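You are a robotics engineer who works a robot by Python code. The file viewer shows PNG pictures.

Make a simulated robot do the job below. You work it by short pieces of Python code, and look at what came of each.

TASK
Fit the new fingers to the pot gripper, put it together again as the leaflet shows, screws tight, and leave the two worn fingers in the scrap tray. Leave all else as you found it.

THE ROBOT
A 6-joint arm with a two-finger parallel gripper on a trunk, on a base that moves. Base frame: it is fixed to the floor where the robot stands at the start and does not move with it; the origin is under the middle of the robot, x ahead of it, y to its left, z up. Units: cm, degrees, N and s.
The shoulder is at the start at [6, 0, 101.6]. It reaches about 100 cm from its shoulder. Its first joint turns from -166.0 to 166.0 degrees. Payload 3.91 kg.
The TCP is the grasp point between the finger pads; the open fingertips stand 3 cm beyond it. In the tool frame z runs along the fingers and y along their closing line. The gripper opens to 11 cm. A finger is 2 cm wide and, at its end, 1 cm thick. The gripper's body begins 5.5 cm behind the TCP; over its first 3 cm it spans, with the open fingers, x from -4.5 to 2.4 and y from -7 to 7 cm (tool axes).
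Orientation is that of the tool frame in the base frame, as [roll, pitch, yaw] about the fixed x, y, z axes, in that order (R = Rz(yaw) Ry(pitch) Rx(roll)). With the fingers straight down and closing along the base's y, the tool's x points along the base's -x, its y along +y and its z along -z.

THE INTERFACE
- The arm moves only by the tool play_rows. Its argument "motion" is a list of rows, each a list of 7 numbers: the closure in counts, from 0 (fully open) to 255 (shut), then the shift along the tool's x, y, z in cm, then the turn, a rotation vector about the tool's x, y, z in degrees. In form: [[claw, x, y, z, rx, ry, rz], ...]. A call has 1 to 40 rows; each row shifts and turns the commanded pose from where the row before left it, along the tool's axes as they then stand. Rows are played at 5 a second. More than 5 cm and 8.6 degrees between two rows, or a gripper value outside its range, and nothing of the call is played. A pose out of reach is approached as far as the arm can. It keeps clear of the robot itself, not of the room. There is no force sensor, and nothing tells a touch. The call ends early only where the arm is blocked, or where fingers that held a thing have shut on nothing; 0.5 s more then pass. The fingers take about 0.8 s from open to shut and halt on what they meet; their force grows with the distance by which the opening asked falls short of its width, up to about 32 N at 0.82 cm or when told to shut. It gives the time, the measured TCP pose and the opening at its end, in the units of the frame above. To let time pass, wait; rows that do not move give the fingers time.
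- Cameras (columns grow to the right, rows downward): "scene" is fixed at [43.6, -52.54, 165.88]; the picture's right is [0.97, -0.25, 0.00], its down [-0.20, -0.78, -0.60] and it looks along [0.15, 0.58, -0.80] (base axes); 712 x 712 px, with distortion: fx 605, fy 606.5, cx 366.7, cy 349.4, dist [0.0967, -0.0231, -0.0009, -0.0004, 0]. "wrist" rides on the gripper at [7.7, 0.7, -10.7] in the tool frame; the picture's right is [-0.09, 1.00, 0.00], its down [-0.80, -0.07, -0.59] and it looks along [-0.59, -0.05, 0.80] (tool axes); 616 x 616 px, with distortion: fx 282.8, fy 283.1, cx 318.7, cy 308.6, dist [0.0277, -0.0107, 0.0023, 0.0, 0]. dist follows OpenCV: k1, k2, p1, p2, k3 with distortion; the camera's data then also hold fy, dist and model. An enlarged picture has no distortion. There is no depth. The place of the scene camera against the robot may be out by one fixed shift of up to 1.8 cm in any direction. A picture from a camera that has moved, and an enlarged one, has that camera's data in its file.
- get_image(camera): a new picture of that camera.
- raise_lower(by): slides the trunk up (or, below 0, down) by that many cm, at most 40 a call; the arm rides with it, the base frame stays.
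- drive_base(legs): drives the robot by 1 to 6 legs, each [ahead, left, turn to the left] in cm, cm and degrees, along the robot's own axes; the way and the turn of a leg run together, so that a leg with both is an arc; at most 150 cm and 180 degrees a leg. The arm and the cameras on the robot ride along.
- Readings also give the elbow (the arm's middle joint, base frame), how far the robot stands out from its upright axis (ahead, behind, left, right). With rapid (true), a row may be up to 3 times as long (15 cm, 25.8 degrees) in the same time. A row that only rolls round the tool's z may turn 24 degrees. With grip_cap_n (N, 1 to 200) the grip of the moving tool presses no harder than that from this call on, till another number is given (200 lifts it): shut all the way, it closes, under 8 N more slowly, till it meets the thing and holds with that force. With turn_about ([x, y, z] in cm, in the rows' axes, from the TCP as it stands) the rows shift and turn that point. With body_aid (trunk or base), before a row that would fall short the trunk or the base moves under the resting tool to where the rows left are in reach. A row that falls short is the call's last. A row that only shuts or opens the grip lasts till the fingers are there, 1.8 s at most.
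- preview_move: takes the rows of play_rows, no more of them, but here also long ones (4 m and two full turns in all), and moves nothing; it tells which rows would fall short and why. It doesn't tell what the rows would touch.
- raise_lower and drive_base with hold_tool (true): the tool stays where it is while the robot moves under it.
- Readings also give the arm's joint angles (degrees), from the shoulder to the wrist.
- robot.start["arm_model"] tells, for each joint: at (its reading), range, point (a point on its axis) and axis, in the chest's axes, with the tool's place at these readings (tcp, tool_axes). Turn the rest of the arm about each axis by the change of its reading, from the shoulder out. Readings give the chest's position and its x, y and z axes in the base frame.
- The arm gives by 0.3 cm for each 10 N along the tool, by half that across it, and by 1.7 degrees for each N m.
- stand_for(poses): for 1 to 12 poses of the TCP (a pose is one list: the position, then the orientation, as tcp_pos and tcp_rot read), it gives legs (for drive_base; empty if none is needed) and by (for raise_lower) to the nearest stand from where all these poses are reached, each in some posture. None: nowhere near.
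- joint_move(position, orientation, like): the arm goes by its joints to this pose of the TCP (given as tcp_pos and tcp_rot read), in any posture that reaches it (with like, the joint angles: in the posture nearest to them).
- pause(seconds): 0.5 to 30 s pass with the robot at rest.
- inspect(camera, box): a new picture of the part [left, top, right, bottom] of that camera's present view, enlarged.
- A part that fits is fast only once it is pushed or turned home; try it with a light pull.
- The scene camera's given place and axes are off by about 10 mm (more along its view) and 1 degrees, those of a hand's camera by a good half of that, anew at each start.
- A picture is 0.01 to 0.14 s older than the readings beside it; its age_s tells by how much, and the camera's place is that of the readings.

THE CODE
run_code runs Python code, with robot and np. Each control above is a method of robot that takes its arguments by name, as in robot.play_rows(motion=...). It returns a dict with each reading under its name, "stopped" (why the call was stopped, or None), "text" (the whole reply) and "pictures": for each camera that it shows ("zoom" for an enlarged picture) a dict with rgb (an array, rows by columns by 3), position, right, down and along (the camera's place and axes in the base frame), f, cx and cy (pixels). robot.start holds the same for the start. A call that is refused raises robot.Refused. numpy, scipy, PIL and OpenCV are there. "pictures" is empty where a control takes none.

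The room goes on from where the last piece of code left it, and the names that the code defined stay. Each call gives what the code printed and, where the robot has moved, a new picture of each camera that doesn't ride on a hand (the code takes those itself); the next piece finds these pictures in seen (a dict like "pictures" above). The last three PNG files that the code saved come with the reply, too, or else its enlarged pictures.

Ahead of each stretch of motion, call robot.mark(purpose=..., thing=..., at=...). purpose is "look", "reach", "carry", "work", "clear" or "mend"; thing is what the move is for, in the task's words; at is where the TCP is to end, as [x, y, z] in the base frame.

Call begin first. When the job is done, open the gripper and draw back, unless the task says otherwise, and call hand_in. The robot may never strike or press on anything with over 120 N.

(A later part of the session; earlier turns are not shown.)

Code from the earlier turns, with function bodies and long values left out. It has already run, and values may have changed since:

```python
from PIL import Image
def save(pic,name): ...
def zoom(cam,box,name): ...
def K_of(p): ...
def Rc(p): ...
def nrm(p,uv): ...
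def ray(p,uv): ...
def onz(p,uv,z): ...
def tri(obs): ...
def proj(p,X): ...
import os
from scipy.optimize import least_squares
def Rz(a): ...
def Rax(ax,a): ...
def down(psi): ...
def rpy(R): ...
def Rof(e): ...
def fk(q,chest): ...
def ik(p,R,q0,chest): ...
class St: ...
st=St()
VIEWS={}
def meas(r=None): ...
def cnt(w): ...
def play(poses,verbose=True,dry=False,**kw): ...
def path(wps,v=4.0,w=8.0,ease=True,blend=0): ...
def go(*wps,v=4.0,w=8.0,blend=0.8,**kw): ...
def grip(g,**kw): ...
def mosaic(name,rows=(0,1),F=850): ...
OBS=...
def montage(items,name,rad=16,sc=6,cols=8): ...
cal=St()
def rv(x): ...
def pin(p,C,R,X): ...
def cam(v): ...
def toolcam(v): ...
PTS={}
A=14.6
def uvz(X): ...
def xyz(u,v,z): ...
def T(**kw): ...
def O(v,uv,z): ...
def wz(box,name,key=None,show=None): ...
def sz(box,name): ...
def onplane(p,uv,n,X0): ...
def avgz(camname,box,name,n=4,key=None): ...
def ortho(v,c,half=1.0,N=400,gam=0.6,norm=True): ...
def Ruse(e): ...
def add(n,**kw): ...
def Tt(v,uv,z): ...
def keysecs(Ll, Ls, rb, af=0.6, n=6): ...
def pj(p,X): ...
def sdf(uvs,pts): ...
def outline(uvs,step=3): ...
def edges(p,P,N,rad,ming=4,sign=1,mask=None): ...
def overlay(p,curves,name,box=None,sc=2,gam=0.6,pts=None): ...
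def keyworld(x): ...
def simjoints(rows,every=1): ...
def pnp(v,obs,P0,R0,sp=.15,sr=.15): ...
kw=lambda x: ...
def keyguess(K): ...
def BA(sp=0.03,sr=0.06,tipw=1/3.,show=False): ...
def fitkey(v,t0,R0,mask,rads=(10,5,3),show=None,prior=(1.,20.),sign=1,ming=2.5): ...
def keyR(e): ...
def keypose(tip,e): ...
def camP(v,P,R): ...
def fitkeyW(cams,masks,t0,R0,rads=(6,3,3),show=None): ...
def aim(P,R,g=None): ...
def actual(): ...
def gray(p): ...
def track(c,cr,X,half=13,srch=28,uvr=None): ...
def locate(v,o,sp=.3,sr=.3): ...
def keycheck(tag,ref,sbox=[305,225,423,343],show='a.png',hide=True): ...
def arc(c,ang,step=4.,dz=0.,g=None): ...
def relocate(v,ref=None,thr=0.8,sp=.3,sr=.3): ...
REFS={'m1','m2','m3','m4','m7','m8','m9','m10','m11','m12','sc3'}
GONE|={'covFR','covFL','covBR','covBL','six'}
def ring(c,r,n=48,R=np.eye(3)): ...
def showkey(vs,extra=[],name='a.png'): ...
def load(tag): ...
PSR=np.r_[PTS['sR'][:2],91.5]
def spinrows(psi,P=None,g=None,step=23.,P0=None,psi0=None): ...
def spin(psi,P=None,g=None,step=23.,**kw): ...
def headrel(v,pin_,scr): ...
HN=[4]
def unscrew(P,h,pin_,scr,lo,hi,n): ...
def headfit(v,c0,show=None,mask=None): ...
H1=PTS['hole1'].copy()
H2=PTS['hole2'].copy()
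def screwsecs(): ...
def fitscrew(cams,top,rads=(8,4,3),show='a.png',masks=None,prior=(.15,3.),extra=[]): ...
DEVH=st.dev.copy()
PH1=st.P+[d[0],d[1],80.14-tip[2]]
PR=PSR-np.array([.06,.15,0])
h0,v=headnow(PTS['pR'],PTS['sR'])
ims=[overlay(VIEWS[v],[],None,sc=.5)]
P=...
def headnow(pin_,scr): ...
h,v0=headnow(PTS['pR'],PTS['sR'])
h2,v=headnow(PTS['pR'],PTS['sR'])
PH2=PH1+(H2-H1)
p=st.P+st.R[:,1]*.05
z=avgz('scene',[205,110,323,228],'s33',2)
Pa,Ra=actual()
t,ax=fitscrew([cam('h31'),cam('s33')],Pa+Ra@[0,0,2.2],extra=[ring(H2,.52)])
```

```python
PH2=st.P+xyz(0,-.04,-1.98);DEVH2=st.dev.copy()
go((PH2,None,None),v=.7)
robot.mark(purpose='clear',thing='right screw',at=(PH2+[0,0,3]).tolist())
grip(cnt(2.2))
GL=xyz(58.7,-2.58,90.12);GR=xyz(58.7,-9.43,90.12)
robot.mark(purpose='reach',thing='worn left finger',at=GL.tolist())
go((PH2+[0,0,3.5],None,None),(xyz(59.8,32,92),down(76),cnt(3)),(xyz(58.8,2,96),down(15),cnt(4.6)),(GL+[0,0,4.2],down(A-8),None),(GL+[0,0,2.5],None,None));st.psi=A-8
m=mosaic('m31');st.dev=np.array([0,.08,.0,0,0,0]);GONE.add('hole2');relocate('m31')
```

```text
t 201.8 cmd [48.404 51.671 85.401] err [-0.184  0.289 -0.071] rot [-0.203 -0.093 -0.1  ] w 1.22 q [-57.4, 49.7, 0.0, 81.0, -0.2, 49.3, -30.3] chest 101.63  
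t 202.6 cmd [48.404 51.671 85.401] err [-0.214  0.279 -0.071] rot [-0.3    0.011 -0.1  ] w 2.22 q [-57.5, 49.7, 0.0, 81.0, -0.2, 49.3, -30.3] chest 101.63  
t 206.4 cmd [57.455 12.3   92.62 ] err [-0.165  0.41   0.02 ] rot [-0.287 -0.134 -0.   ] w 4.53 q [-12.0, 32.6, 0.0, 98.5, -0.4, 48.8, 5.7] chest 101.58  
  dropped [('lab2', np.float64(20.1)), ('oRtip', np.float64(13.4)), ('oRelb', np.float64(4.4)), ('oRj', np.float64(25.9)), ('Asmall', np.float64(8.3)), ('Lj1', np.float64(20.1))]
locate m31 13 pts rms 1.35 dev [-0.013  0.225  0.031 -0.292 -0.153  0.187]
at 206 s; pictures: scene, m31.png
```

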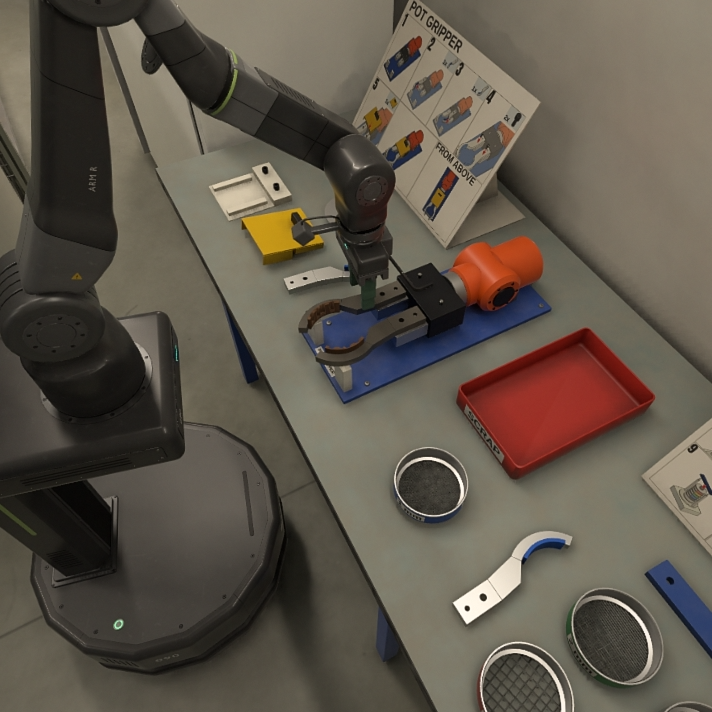

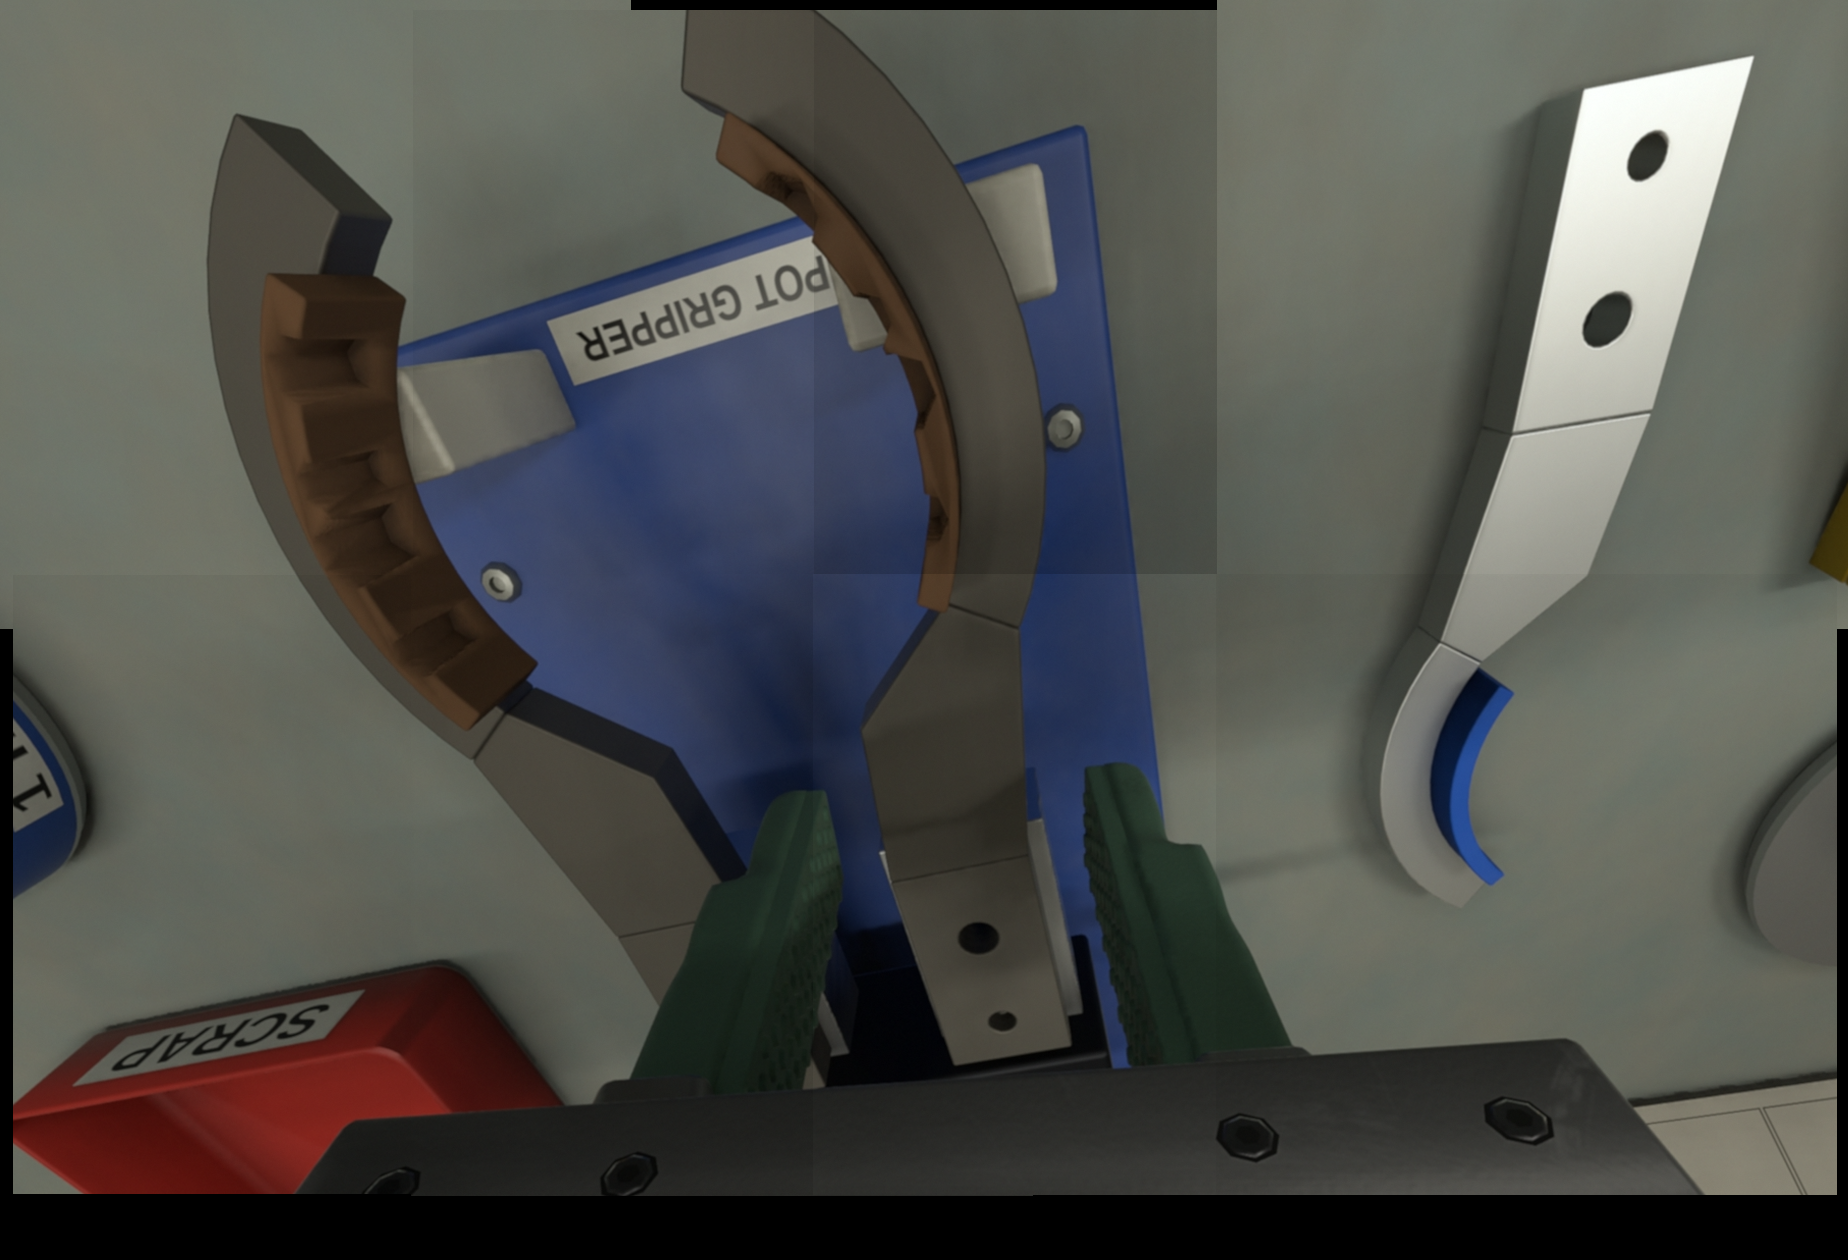

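```python
o31=dict(boltFR=(498,584),boltFL=(1064.5,428.5),oRtip=(340,211),oRj=(473,759),oRelb=(654,777),Rj1=(619,937),oLj=(1019,628),oLelb=(861,732),Lj1=(894,882),Lj2=(1029,856),pL=(1002.5,1020.5),Le1=(955,1065),Asmall=(1648,156),Abig=(1607.5,319.5),Ac1=(1584,90),Ac2=(1754,56),Aj1=(1511,434),Aj2=(1651,411),Aj3=(1441,643),Aelb=(1588,575))
for n in OBS: OBS[n].pop('m31',None)
for n,uv in o31.items(): add(n,m31=uv)
add('lab3',m31=(547,321),m10=(1760,233),m26=(1410,62),m1=(1538,549),m19=(621,973))
add('lab4',m31=(574,385),m10=(1702,240),m26=(1348,98),m1=(1540,571),m19=(607,942))
add('scr1',m31=(365,990),m1=(1214,951),m2=(526,578));add('scr2',m31=(72,1086),m1=(1036,1028),m2=(166,459));add('scr3',m31=(332,1035),m1=(1222,977),m2=(498,597))
add('jawL2',m31=(1043,819),m9=(654,156),m12=(655,603),m19=(72,772));add('jawL1',m31=(880,852))
add('bL',m31=(979,938),m29=(652,804.5),s29=(345,413))
add('Aj4',m31=(1480,662),m9=(408,736),m29=(253,735),sc5=(411,278))
REFS.add('m31')
def BA2(views,sp=.15,sr=.25):
    kf=lambda v:VIEWS[v].get('key',v);ok=lambda v:'P' not in VIEWS[v] or kf(v) in views
    names=[n for n in OBS if sum(ok(v) for v in OBS[n])>1];vs=sorted(views);nv=len(vs)
    X0=np.array([PTS[n] if n in PTS else tri([(cam(v),uv) for v,uv in OBS[n].items() if ok(v)])[0] for n in names])
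    allv=sorted({v for n in names for v in OBS[n] if ok(v)});D0=np.array([cal.dev.get(v,np.zeros(6)) for v in vs])
    W=np.array([[.1 if v in('m1','m2','m3','m4','m7','m8') else 1] for v in vs])*np.array([sp]*3+[sr]*3)
    ob=[(i,allv.index(v),uv,n,v) for i,n in enumerate(names) for v,uv in OBS[n].items() if ok(v)]
    pi=np.array([o[0] for o in ob]);vi=np.array([o[1] for o in ob]);UV=np.array([o[2] for o in ob],float)
    F=np.array([VIEWS[v]['f'] for v in allv])[vi];CC=np.array([[VIEWS[v]['cx'],VIEWS[v]['cy']] for v in allv])[vi]
    def f(x):
        D=x[:6*nv].reshape(-1,6);X=x[6*nv:].reshape(-1,3);RD_=rv(D[:,3:]);Cs=[];Rs=[]
        for v in allv:
            p=VIEWS[v]
            if 'P' in p: j=vs.index(kf(v));R=RD_[j]@p['R'];Cs.append(p['P']+D[j,:3]+R@cal.t);Rs.append(R@cal.R)
            else: Cs.append(cal.st);Rs.append(cal.sR)
        c=np.einsum('ni,nij->nj',X[pi]-np.array(Cs)[vi],np.array(Rs)[vi]);e=F[:,None]*c[:,:2]/c[:,2:]+CC-UV
        return np.r_[e.ravel(),((D-D0)/W).ravel()]
    s=least_squares(f,np.r_[D0.ravel(),X0.ravel()],loss='soft_l1',f_scale=1.);x=s.x
    cal.dev.update(dict(zip(vs,x[:6*nv].reshape(-1,6))));PTS.update(dict(zip(names,x[6*nv:].reshape(-1,3))));e=s.fun[:2*len(ob)].reshape(-1,2)
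    print('rms',np.sqrt((e**2).sum(1).mean()),[(o[3],o[4],k.round(1).tolist()) for o,k in zip(ob,e) if np.linalg.norm(k)>3])
BA2(REFS-{'sc3'});st.dev=cal.dev['m31'].copy();print(st.dev)
for n in ['sR','sL','bL','pR','pL','cpR','cpL','Rj1','Rj2','Lj1','Lj2','Re1','Le1','jawR1','jawR2','jawL1','jawL2','oRj','oLj','oRelb','oLelb','Asmall','Abig','Aj1','Aj2','Aj3','Aelb','Bbig','hole1','hole2']: print(n,uvz(PTS[n]))
go((GL-st.dev[:3],None,None),v=1.2);PWL=st.P.copy()
grip(255,grip_cap_n=25)
m=mosaic('m32');relocate('m32')
robot.mark(purpose='carry',thing='worn left finger to the scrap tray',at=xyz(78.5,-26.8,83.5).tolist())
go((st.P+[0,0,1.5],None,None),v=.5)
z=avgz('scene',[290,250,440,400],'s34',1);overlay(z,[],'b.png',sc=1.2)
```

```text
rms 0.9507822288448294 [('covFL', 'zs2', [-0.3, -3.7]), ('lab4', 'm1', [-1.3, 7.1])]
[-0.081  0.235  0.066 -0.349 -0.329  0.092]
sR [62.44  -9.194 89.206]
sL [62.435 -2.816 89.222]
bL [62.421 -2.8   88.421]
pR [65.033 -9.178 88.381]
pL [65.027 -2.802 88.437]
cpR [69.858 -9.363 89.352]
cpL [69.831 -2.586 89.34 ]
Rj1 [ 60.529 -10.648  88.403]
Rj2 [60.533 -7.716 88.437]
Lj1 [60.537 -4.272 88.416]
Lj2 [60.522 -1.339 88.433]
Re1 [ 66.194 -10.638  88.382]
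Le1 [66.197 -4.27  88.435]
jawR1 [ 60.582 -11.039  87.033]
jawR2 [60.572 -7.313 87.048]
jawL1 [60.571 -4.668 86.992]
jawL2 [60.561 -0.924 87.044]
oRj [ 55.919 -11.39   88.41 ]
oLj [55.896 -0.603 88.412]
oRelb [57.078 -8.128 88.405]
oLelb [57.09  -3.864 88.427]
Asmall [52.137 12.829 81.434]
Abig [54.72  12.611 81.427]
Aj1 [56.498 10.977 81.394]
Aj2 [56.737 13.899 81.429]
Aj3 [61.047  9.846 81.444]
Aelb [60.115 13.184 81.446]
Bbig [ 51.842 -49.45   81.286]
hole1 [59.99  44.05  81.566]
hole2 [59.996 38.068 81.557]
t 207.6 cmd [57.536 12.065 90.054] err [-0.036  0.365  0.116] rot [-0.287 -0.134 -0.   ] w 4.53 q [-11.6, 35.5, 0.0, 99.4, -0.4, 44.9, 5.3] chest 101.58  
t 208.8 cmd [57.536 12.065 90.054] err [0.014 0.395 0.166] rot [-0.298 -0.035  0.1  ] w 3.02 q [-11.7, 35.5, 0.0, 99.3, -0.4, 45.2, 5.3] chest 101.58  
  dropped [('oLelb', np.float64(4.5)), ('oLj', np.float64(4.1)), ('Rj2', np.float64(20.8)), ('Lj2', np.float64(27.3)), ('Re1', np.float64(16.4))]
locate m32 18 pts rms 1.42 dev [-0.053  0.242  0.125 -0.401 -0.153  0.14 ]
t 210.4 cmd [57.536 12.065 91.554] err [-0.106  0.115  0.016] rot [-0.298 -0.035  0.1  ] w 3.02 q [-11.6, 33.8, 0.0, 98.7, -0.4, 47.5, 5.2] chest 101.58
at 210 s; pictures: scene, m32.png, b.png
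```

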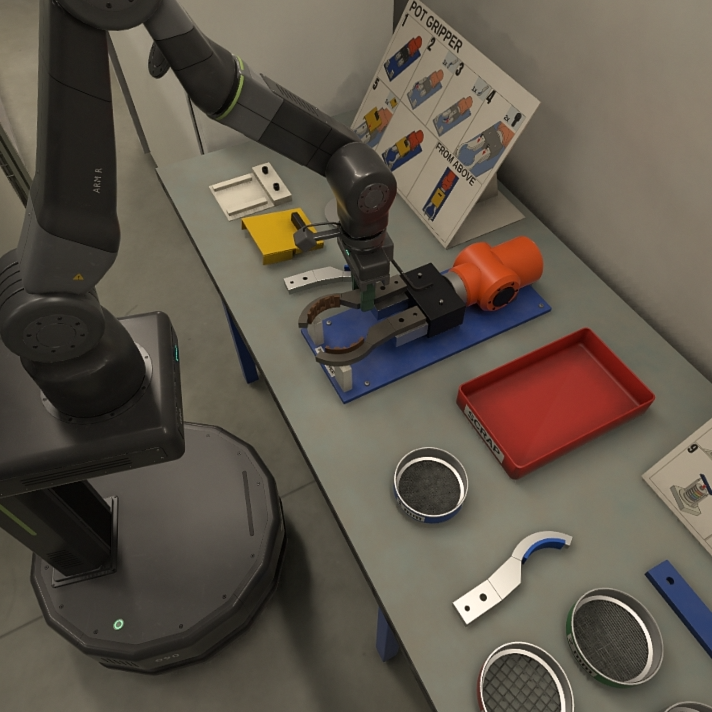

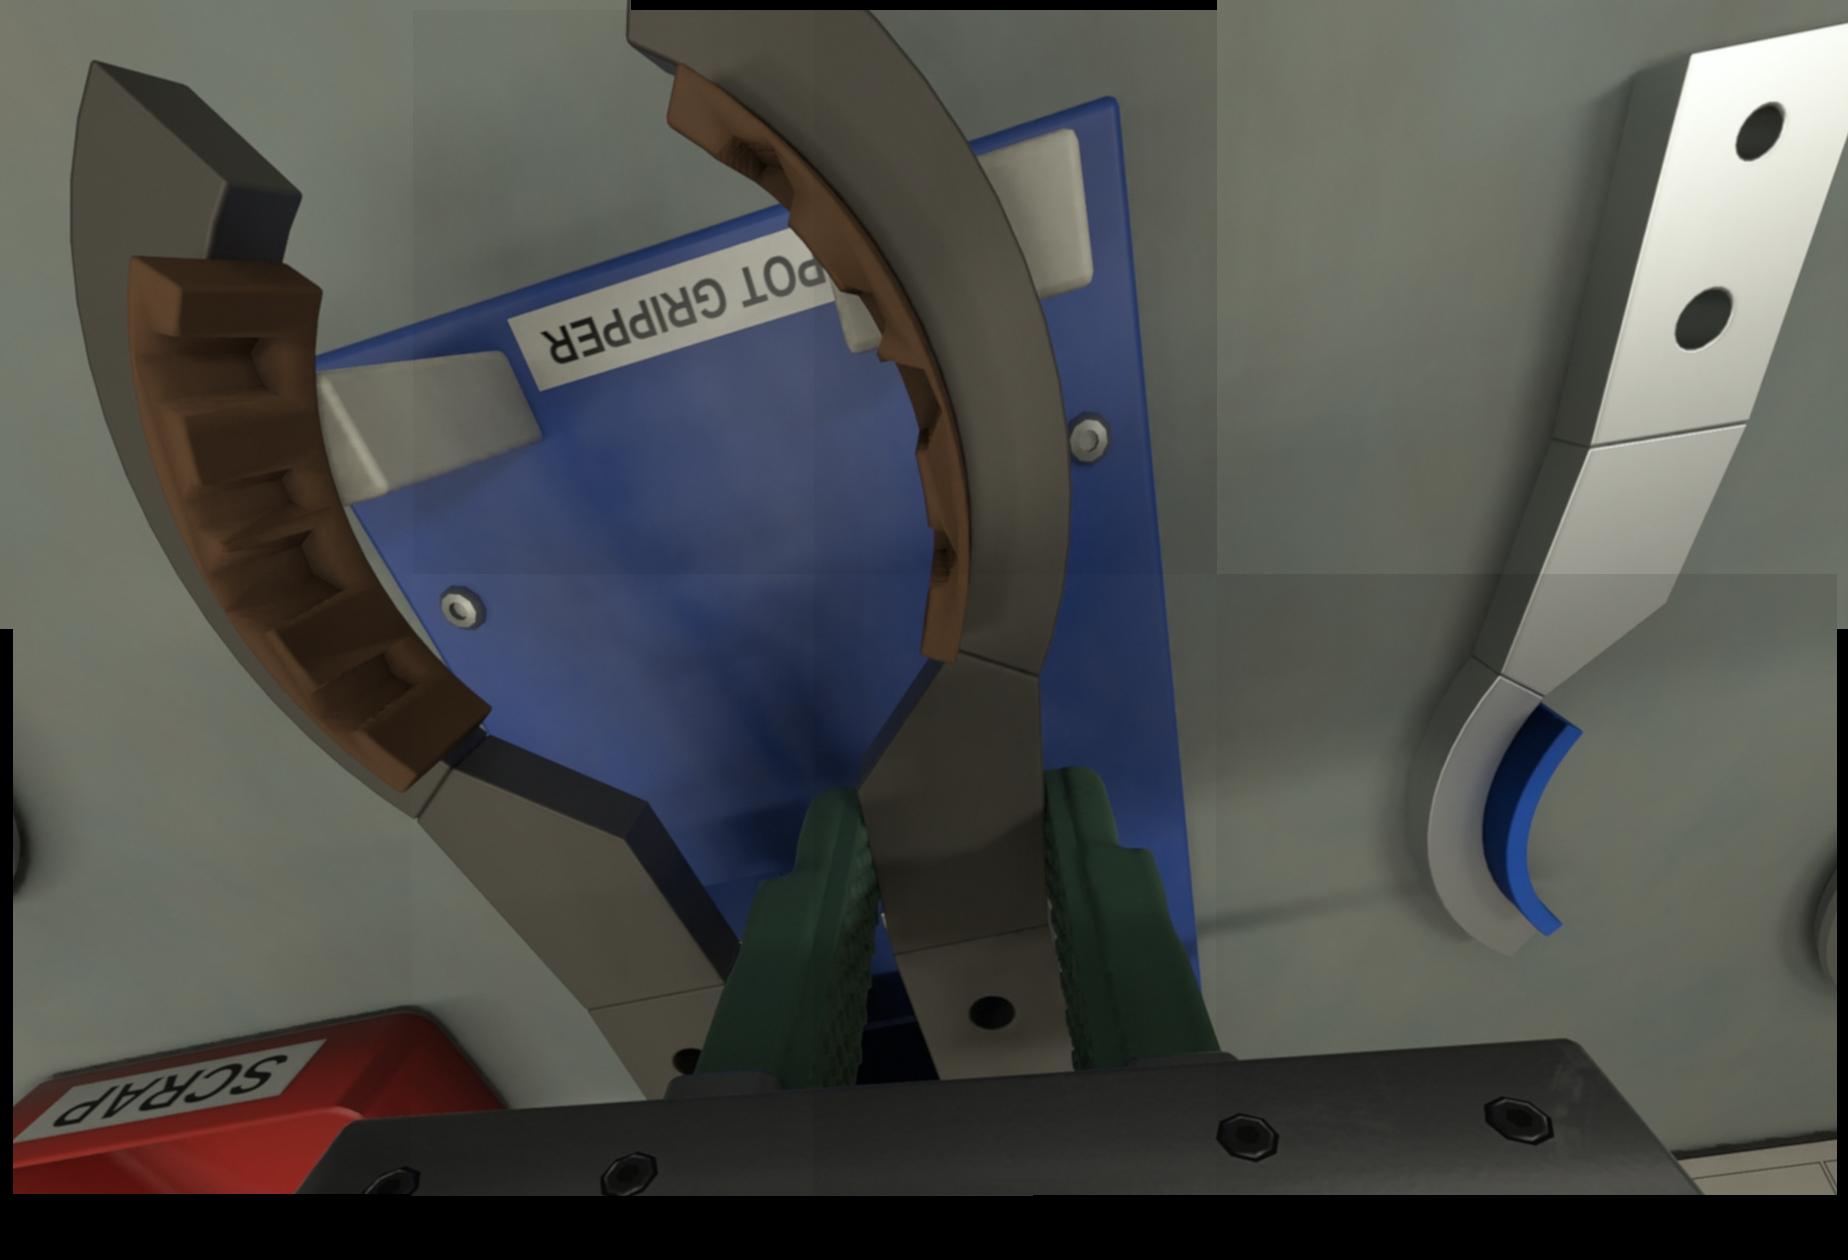

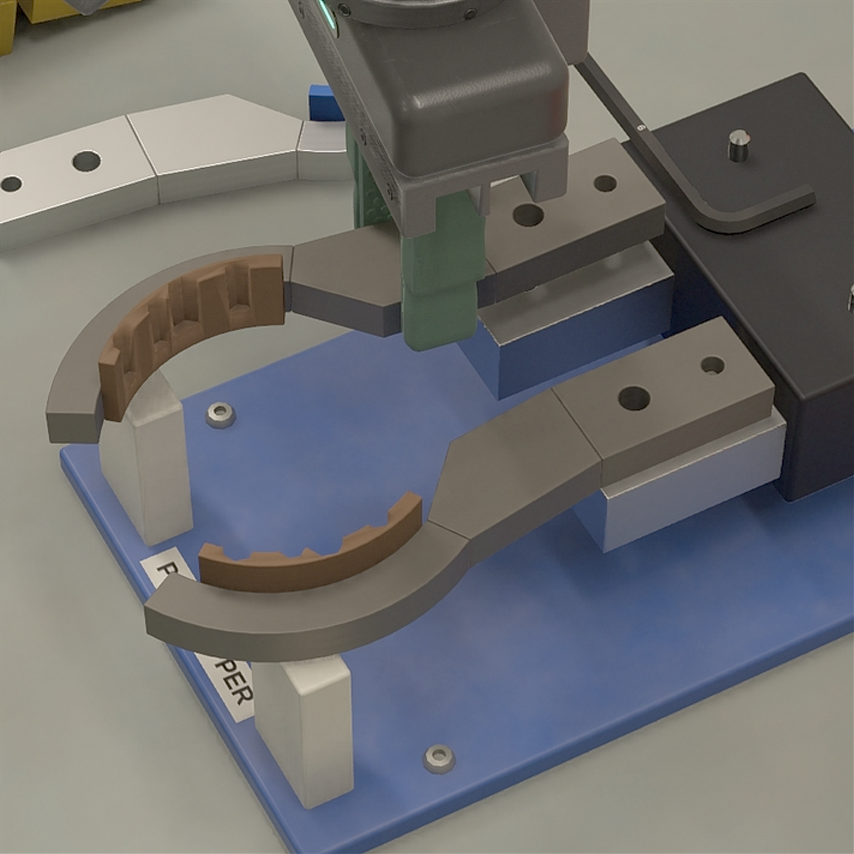

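```python
del OBS['lab4']['m1']
GONE|={'oLj','oLelb','Lj1','Lj2','pL','Le1','bL'}
T1=xyz(79.3,-26.9,83.45)
go((st.P+[0,0,3],None,None),(xyz(63,-15,95),None,None),(xyz(75,-25.5,93),None,None),(T1+[0,0,6.5],None,None),(T1+[0,0,4.2],None,None))
m=mosaic('m33');z=avgz('scene',[440,290,670,490],'s35',1);overlay(z,[],'b.png',sc=1.2)
z=avgz('scene',[335,245,453,363],'s36',3);overlay(z,[],'c.png',sc=1.2)
```

```text
t 214.0 cmd [83.52  -6.042 87.65 ] err [-0.2    0.272  0.12 ] rot [-0.298 -0.035  0.1  ] w 3.02 q [7.6, 66.5, 0.0, 39.7, -0.3, 73.5, -14.2] chest 101.69
at 214 s; pictures: scene, m33.png, b.png, c.png
```

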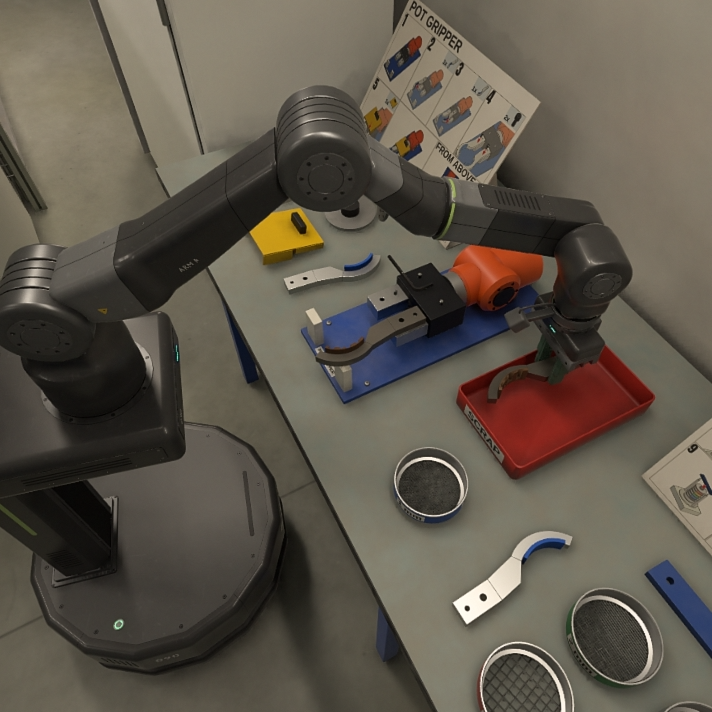

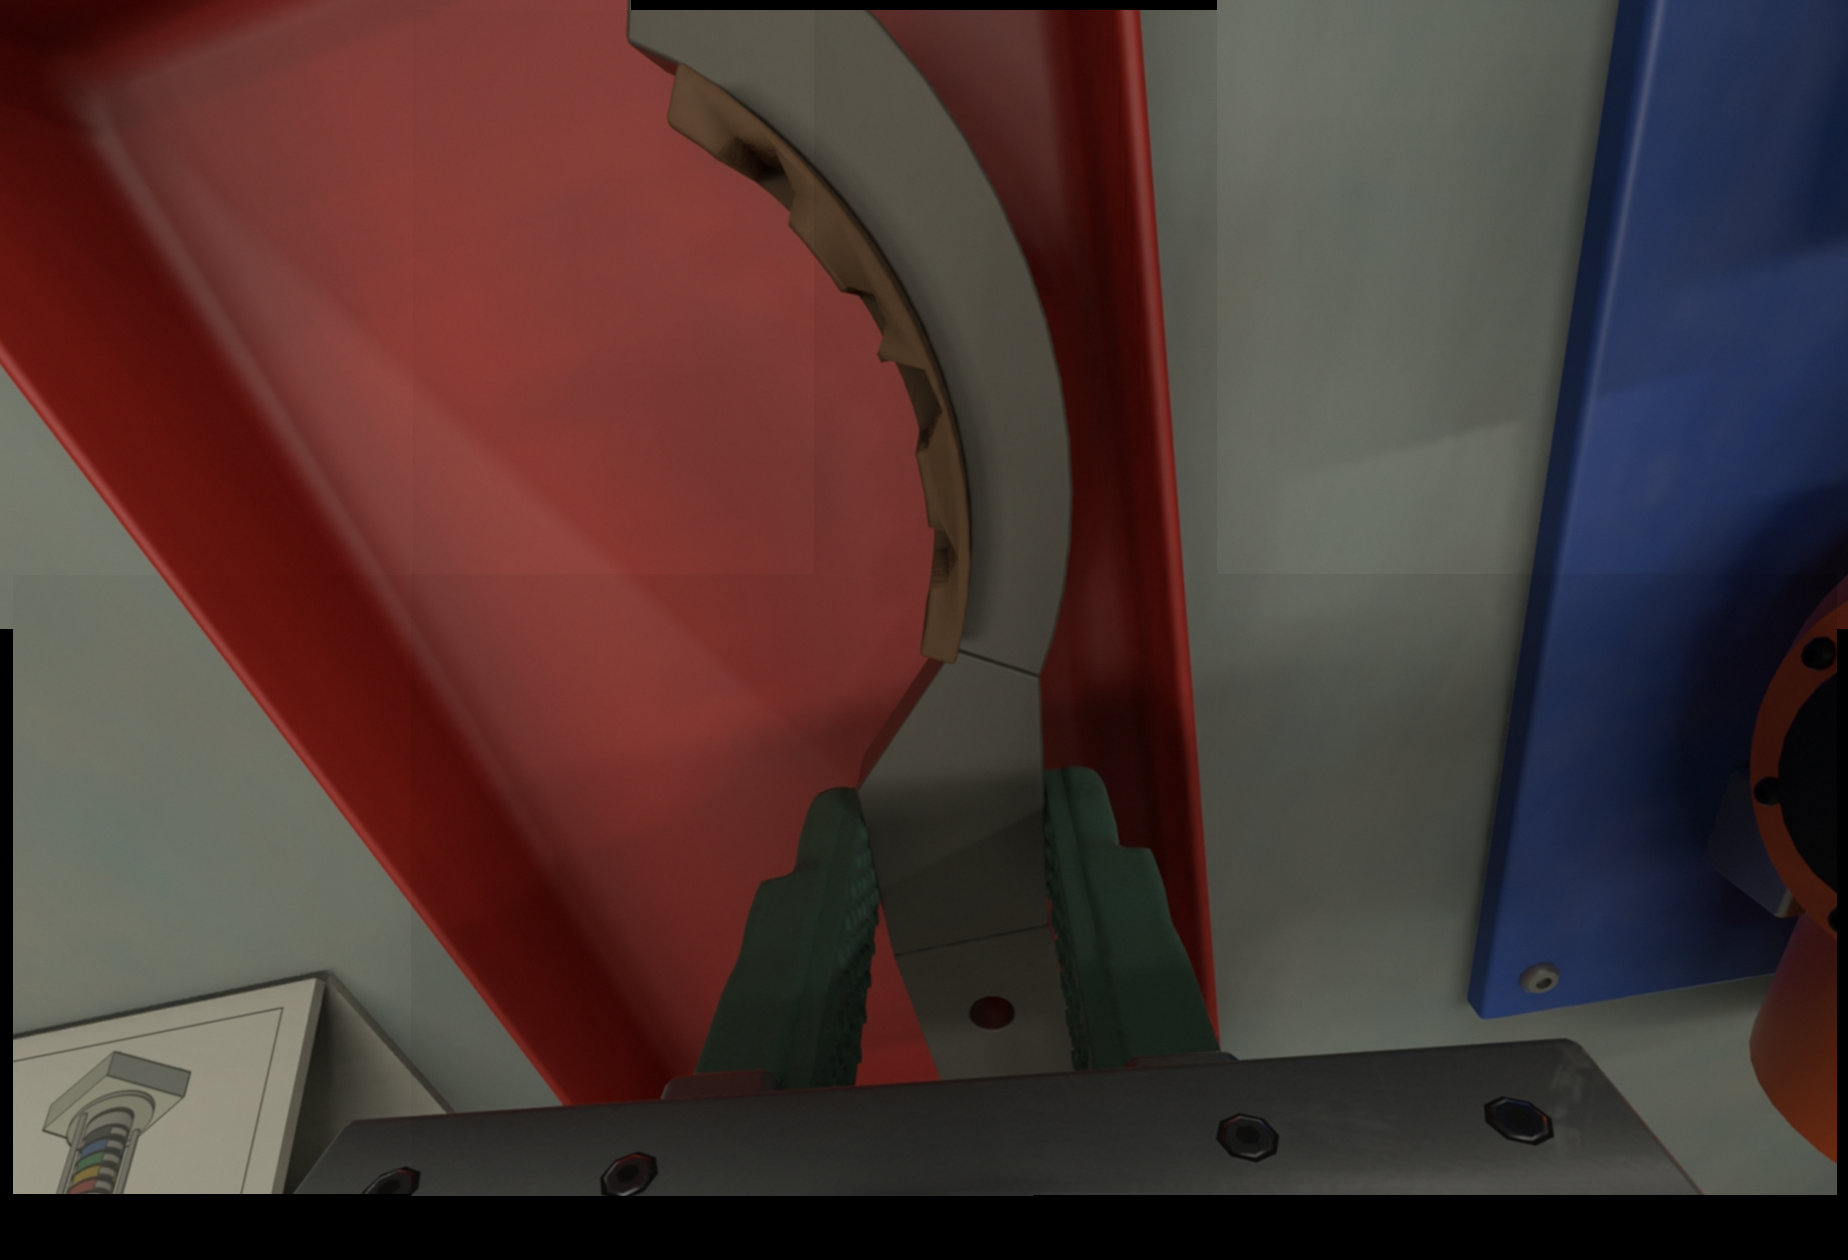

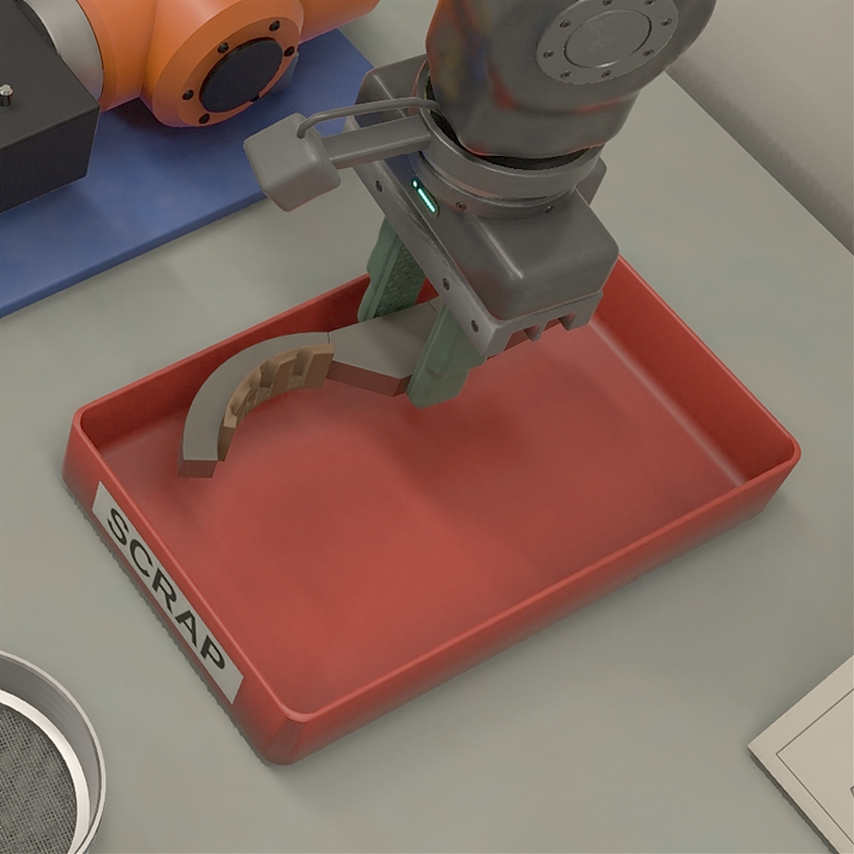

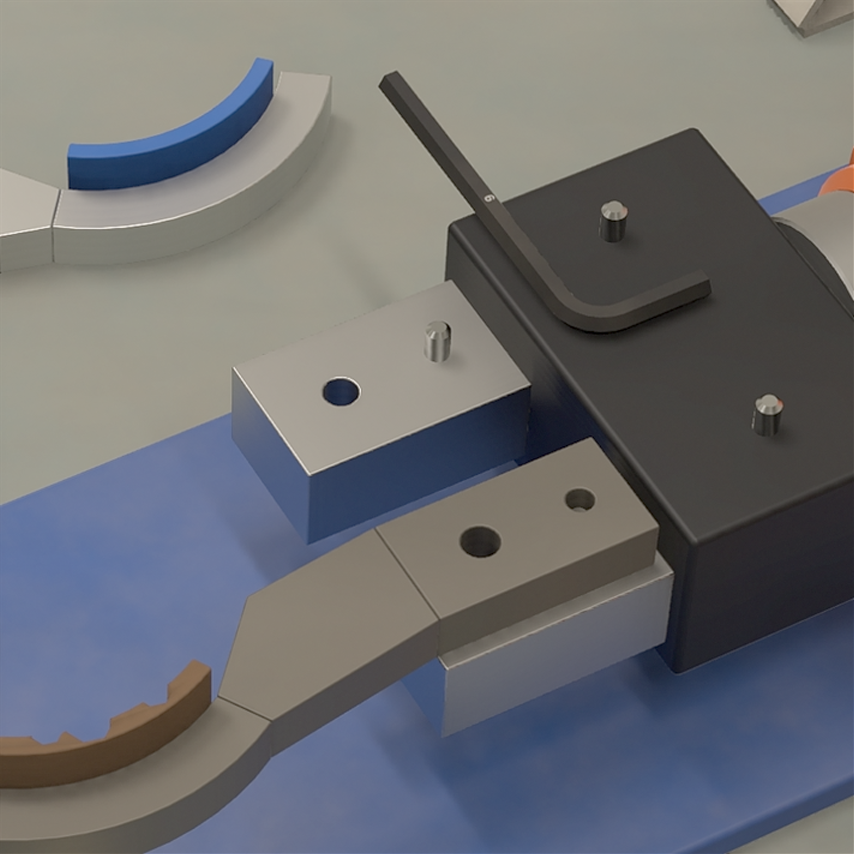

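```python
go((T1+[0,0,1.0],None,None),(T1-[0,0,.03],None,None),v=1.3,blend=.3)
z=avgz('scene',[440,290,670,490],'s37',1);overlay(z,[],'b.png',sc=1.2)
robot.mark(purpose='clear',thing='worn left finger',at=(T1+[0,0,5]).tolist())
a=avgz('wrist',[220,130,430,340],'w1',1)
grip(cnt(4.2))
b=avgz('wrist',[220,130,430,340],'w2',1);Image.fromarray(np.hstack([a['rgb'],b['rgb']])).save('a.png')
robot.mark(purpose='reach',thing='worn right finger',at=GR.tolist())
go((T1+[0,0,6.5],None,None),(xyz(74,-24,94),down(A-4),None),(xyz(61,-11,96),down(A+6),cnt(4.6)),(GR+[0,-.2,4.2],down(A+8),None),(GR+[0,-.2,2.3],None,None));st.psi=A+8
m=mosaic('m34');relocate('m34')
```

```text
t 215.6 cmd [83.52  -6.042 83.42 ] err [-0.19   0.112  0.17 ] rot [-0.298 -0.035  0.1  ] w 3.02 q [7.6, 69.6, 0.0, 40.4, -0.3, 69.7, -14.2] chest 101.69  
t 216.6 cmd [83.52  -6.042 83.42 ] err [-0.19   0.092  0.19 ] rot [-0.298 -0.035  0.1  ] w 4.2 q [7.6, 69.7, 0.0, 40.3, -0.3, 69.9, -14.2] chest 101.69  
t 219.5 cmd [59.182  5.471 92.42 ] err [-0.152  0.169  0.13 ] rot [-0.315 -0.023 -0.1  ] w 4.52 q [-2.9, 34.3, 0.0, 95.3, -0.4, 50.2, -19.3] chest 101.59  
  dropped [('cpL', np.float64(28.5)), ('Rj2', np.float64(21.6))]
locate m34 15 pts rms 1.86 dev [-0.112  0.285  0.223 -0.454 -0.181 -0.108]
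at 219 s; pictures: scene, b.png, a.png, m34.png
```

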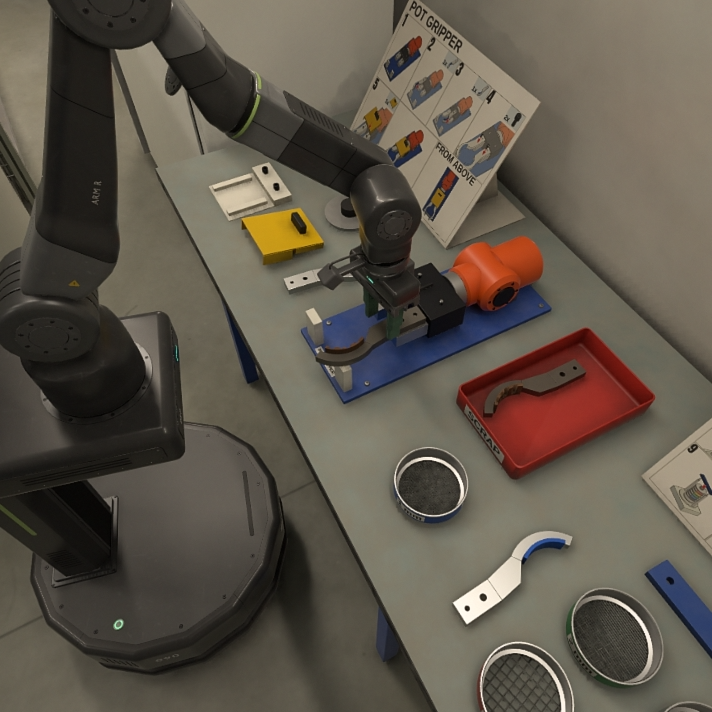

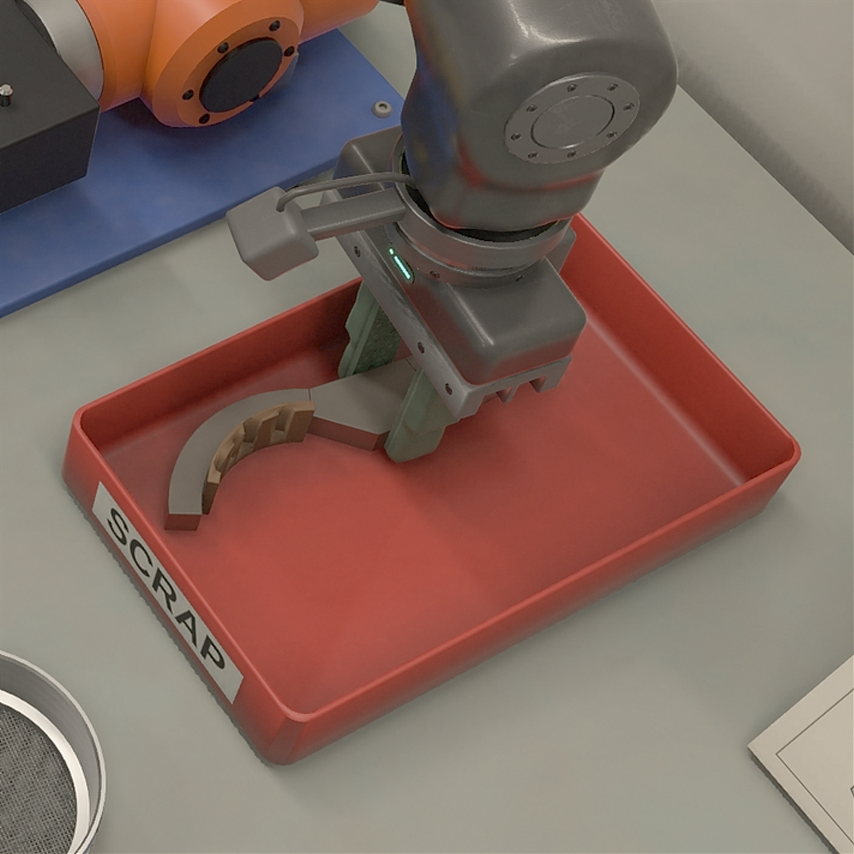

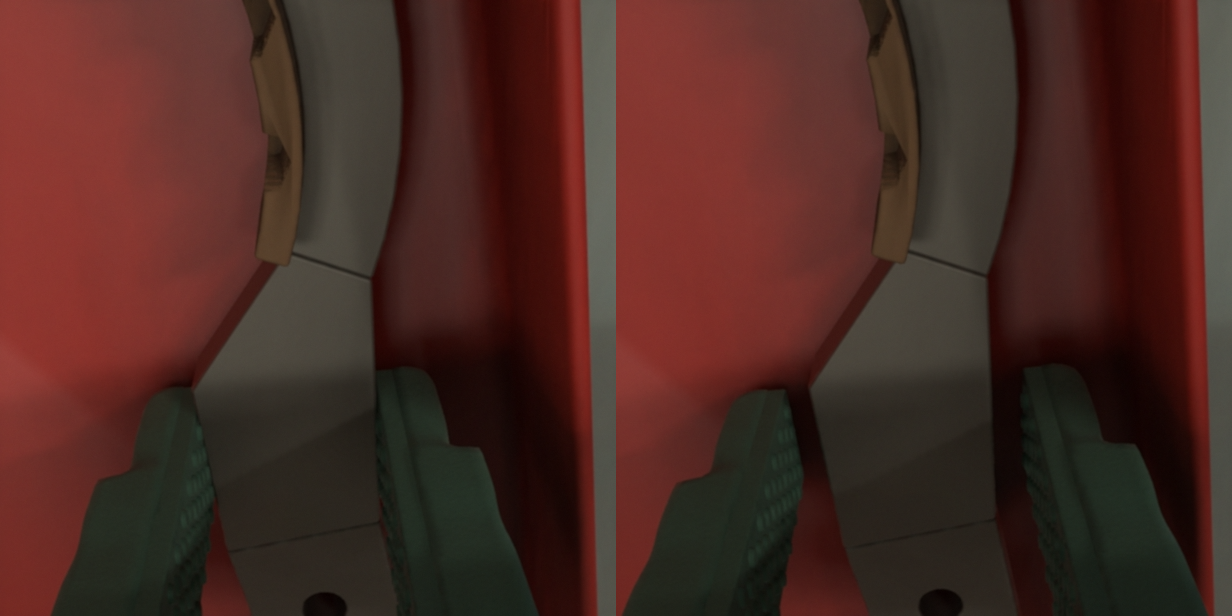

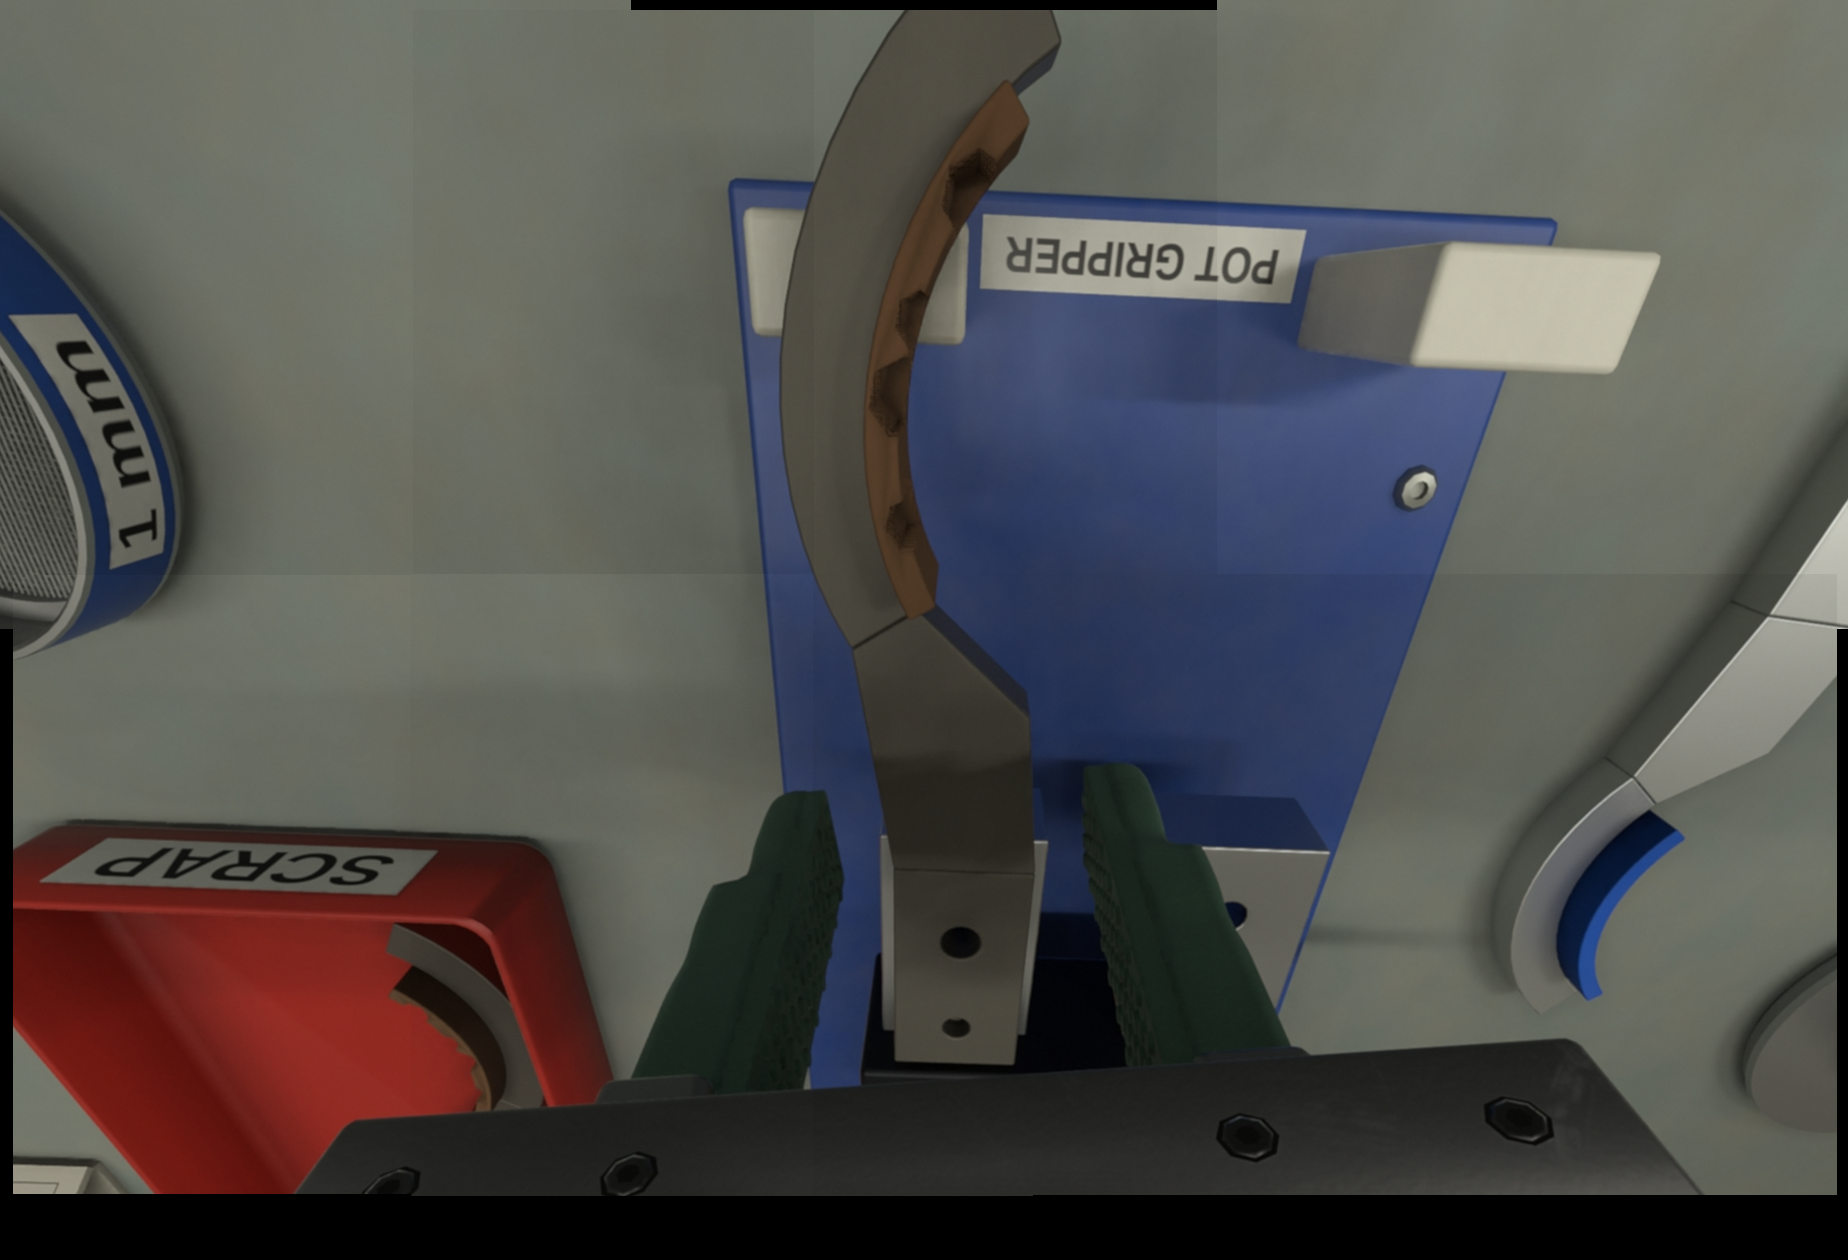

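```python
o34=dict(lab1=(1306,231),lab2=(1291,303),lab3=(983,214),lab4=(980,288),boltFL=(1420,490),oRtip=(1061,42),oRj=(852,649),oRelb=(1030,718),Rj1=(894,869),Rj2=(1034,873),pR=(956.5,1027.5),jawR1=(881,836),jawR2=(1048,841),jawL2=(1329,851),Aj1=(1771,616),Aj3=(1634,776),Aj4=(1655,803),Aelb=(1769,753),scr1=(437,851),scr2=(40,881),scr3=(400,894),Re1=(895,1061))
for n in OBS: OBS[n].pop('m34',None)
for n,uv in o34.items(): add(n,m34=uv)
add('jawL2',s36=(232/1.2,369/1.2));add('jawL1',s36=(309/1.2,474/1.2));add('bR',m34=(960.5,942),s36=(480/1.2,542/1.2))
REFS.add('m34');BA2(REFS-{'sc3'});st.dev=cal.dev['m34'].copy();print(st.dev)
c=camP('m33',VIEWS['m33']['P']+[-.05,.2,.12],VIEWS['m33']['R']);print([uvz(onz(c,uv,83.8)) for uv in[(10,360),(575,1100),(1128,20),(1205,1000)]])
robot.mark(purpose='reach',thing='worn right finger',at=GR.tolist())
go((GR-st.dev[:3]+[0,0,.03],None,None),v=1.2);PWR=st.P.copy()
grip(255)
m=mosaic('m35');relocate('m35');os.remove('m35.png')
T2=xyz(79.3,-33.3,83.38)
robot.mark(purpose='carry',thing='worn right finger to the scrap tray',at=T2.tolist())
play([(st.P+[0,0,h],st.R,255) for h in(.2,.5,.9,1.5)])
assert abs(meas()[0][2]-st.P[2])<.3
GONE|={'oRj','oRelb','Rj1','Rj2','pR','Re1','bR','oRtip'}
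go((st.P+[0,0,2.5],None,None),(xyz(63,-20,94.5),None,None),(xyz(75,-31.5,93),None,None),(T2+[0,0,6.5],None,None),(T2+[0,0,4.2],None,None))
m=mosaic('m36');z=avgz('scene',[335,245,453,363],'s38',3);overlay(z,[],'c.png',sc=1.2)
```

```text
rms 0.8871744766994938 [('covFL', 'zs2', [-0.3, -3.8]), ('jawL2', 'm9', [-1.3, 3.0])]
[-0.115  0.267  0.223 -0.419 -0.225 -0.059]
[array([ 69.169, -38.425,  83.8  ]), array([ 85.404, -38.249,  83.8  ]), array([ 69.581, -22.236,  83.8  ]), array([ 85.787, -22.405,  83.8  ])]
t 220.7 cmd [59.297  5.404 89.927] err [-0.167  0.196  0.253] rot [-0.315 -0.023 -0.1  ] w 4.52 q [-2.7, 37.1, 0.0, 96.1, -0.4, 46.7, -19.4] chest 101.59  
t 222.2 cmd [59.297  5.404 89.927] err [-0.177  0.196  0.223] rot [-0.116  0.277  0.1  ] w 2.97 q [-2.7, 37.2, 0.0, 96.0, -0.3, 46.9, -19.9] chest 101.59  
  dropped [('oRj', np.float64(4.7)), ('Rj2', np.float64(21.2))]
locate m35 13 pts rms 1.87 dev [-0.14   0.205  0.222 -0.269 -0.005  0.167]
t 223.4 cmd [59.297  5.404 91.427] err [-0.127  0.196  0.063] rot [-0.354  0.07  -0.099] w 2.97 q [-2.7, 35.7, 0.0, 95.4, -0.4, 49.0, -19.5] chest 101.59  
t 227.0 cmd [ 85.133 -12.236  87.58 ] err [-0.113  0.166  0.09 ] rot [-0.354  0.07  -0.099] w 2.97 q [12.2, 72.1, 0.0, 27.8, -0.3, 80.0, -34.6] chest 101.56
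at 227 s; pictures: scene, m36.png, c.png
```

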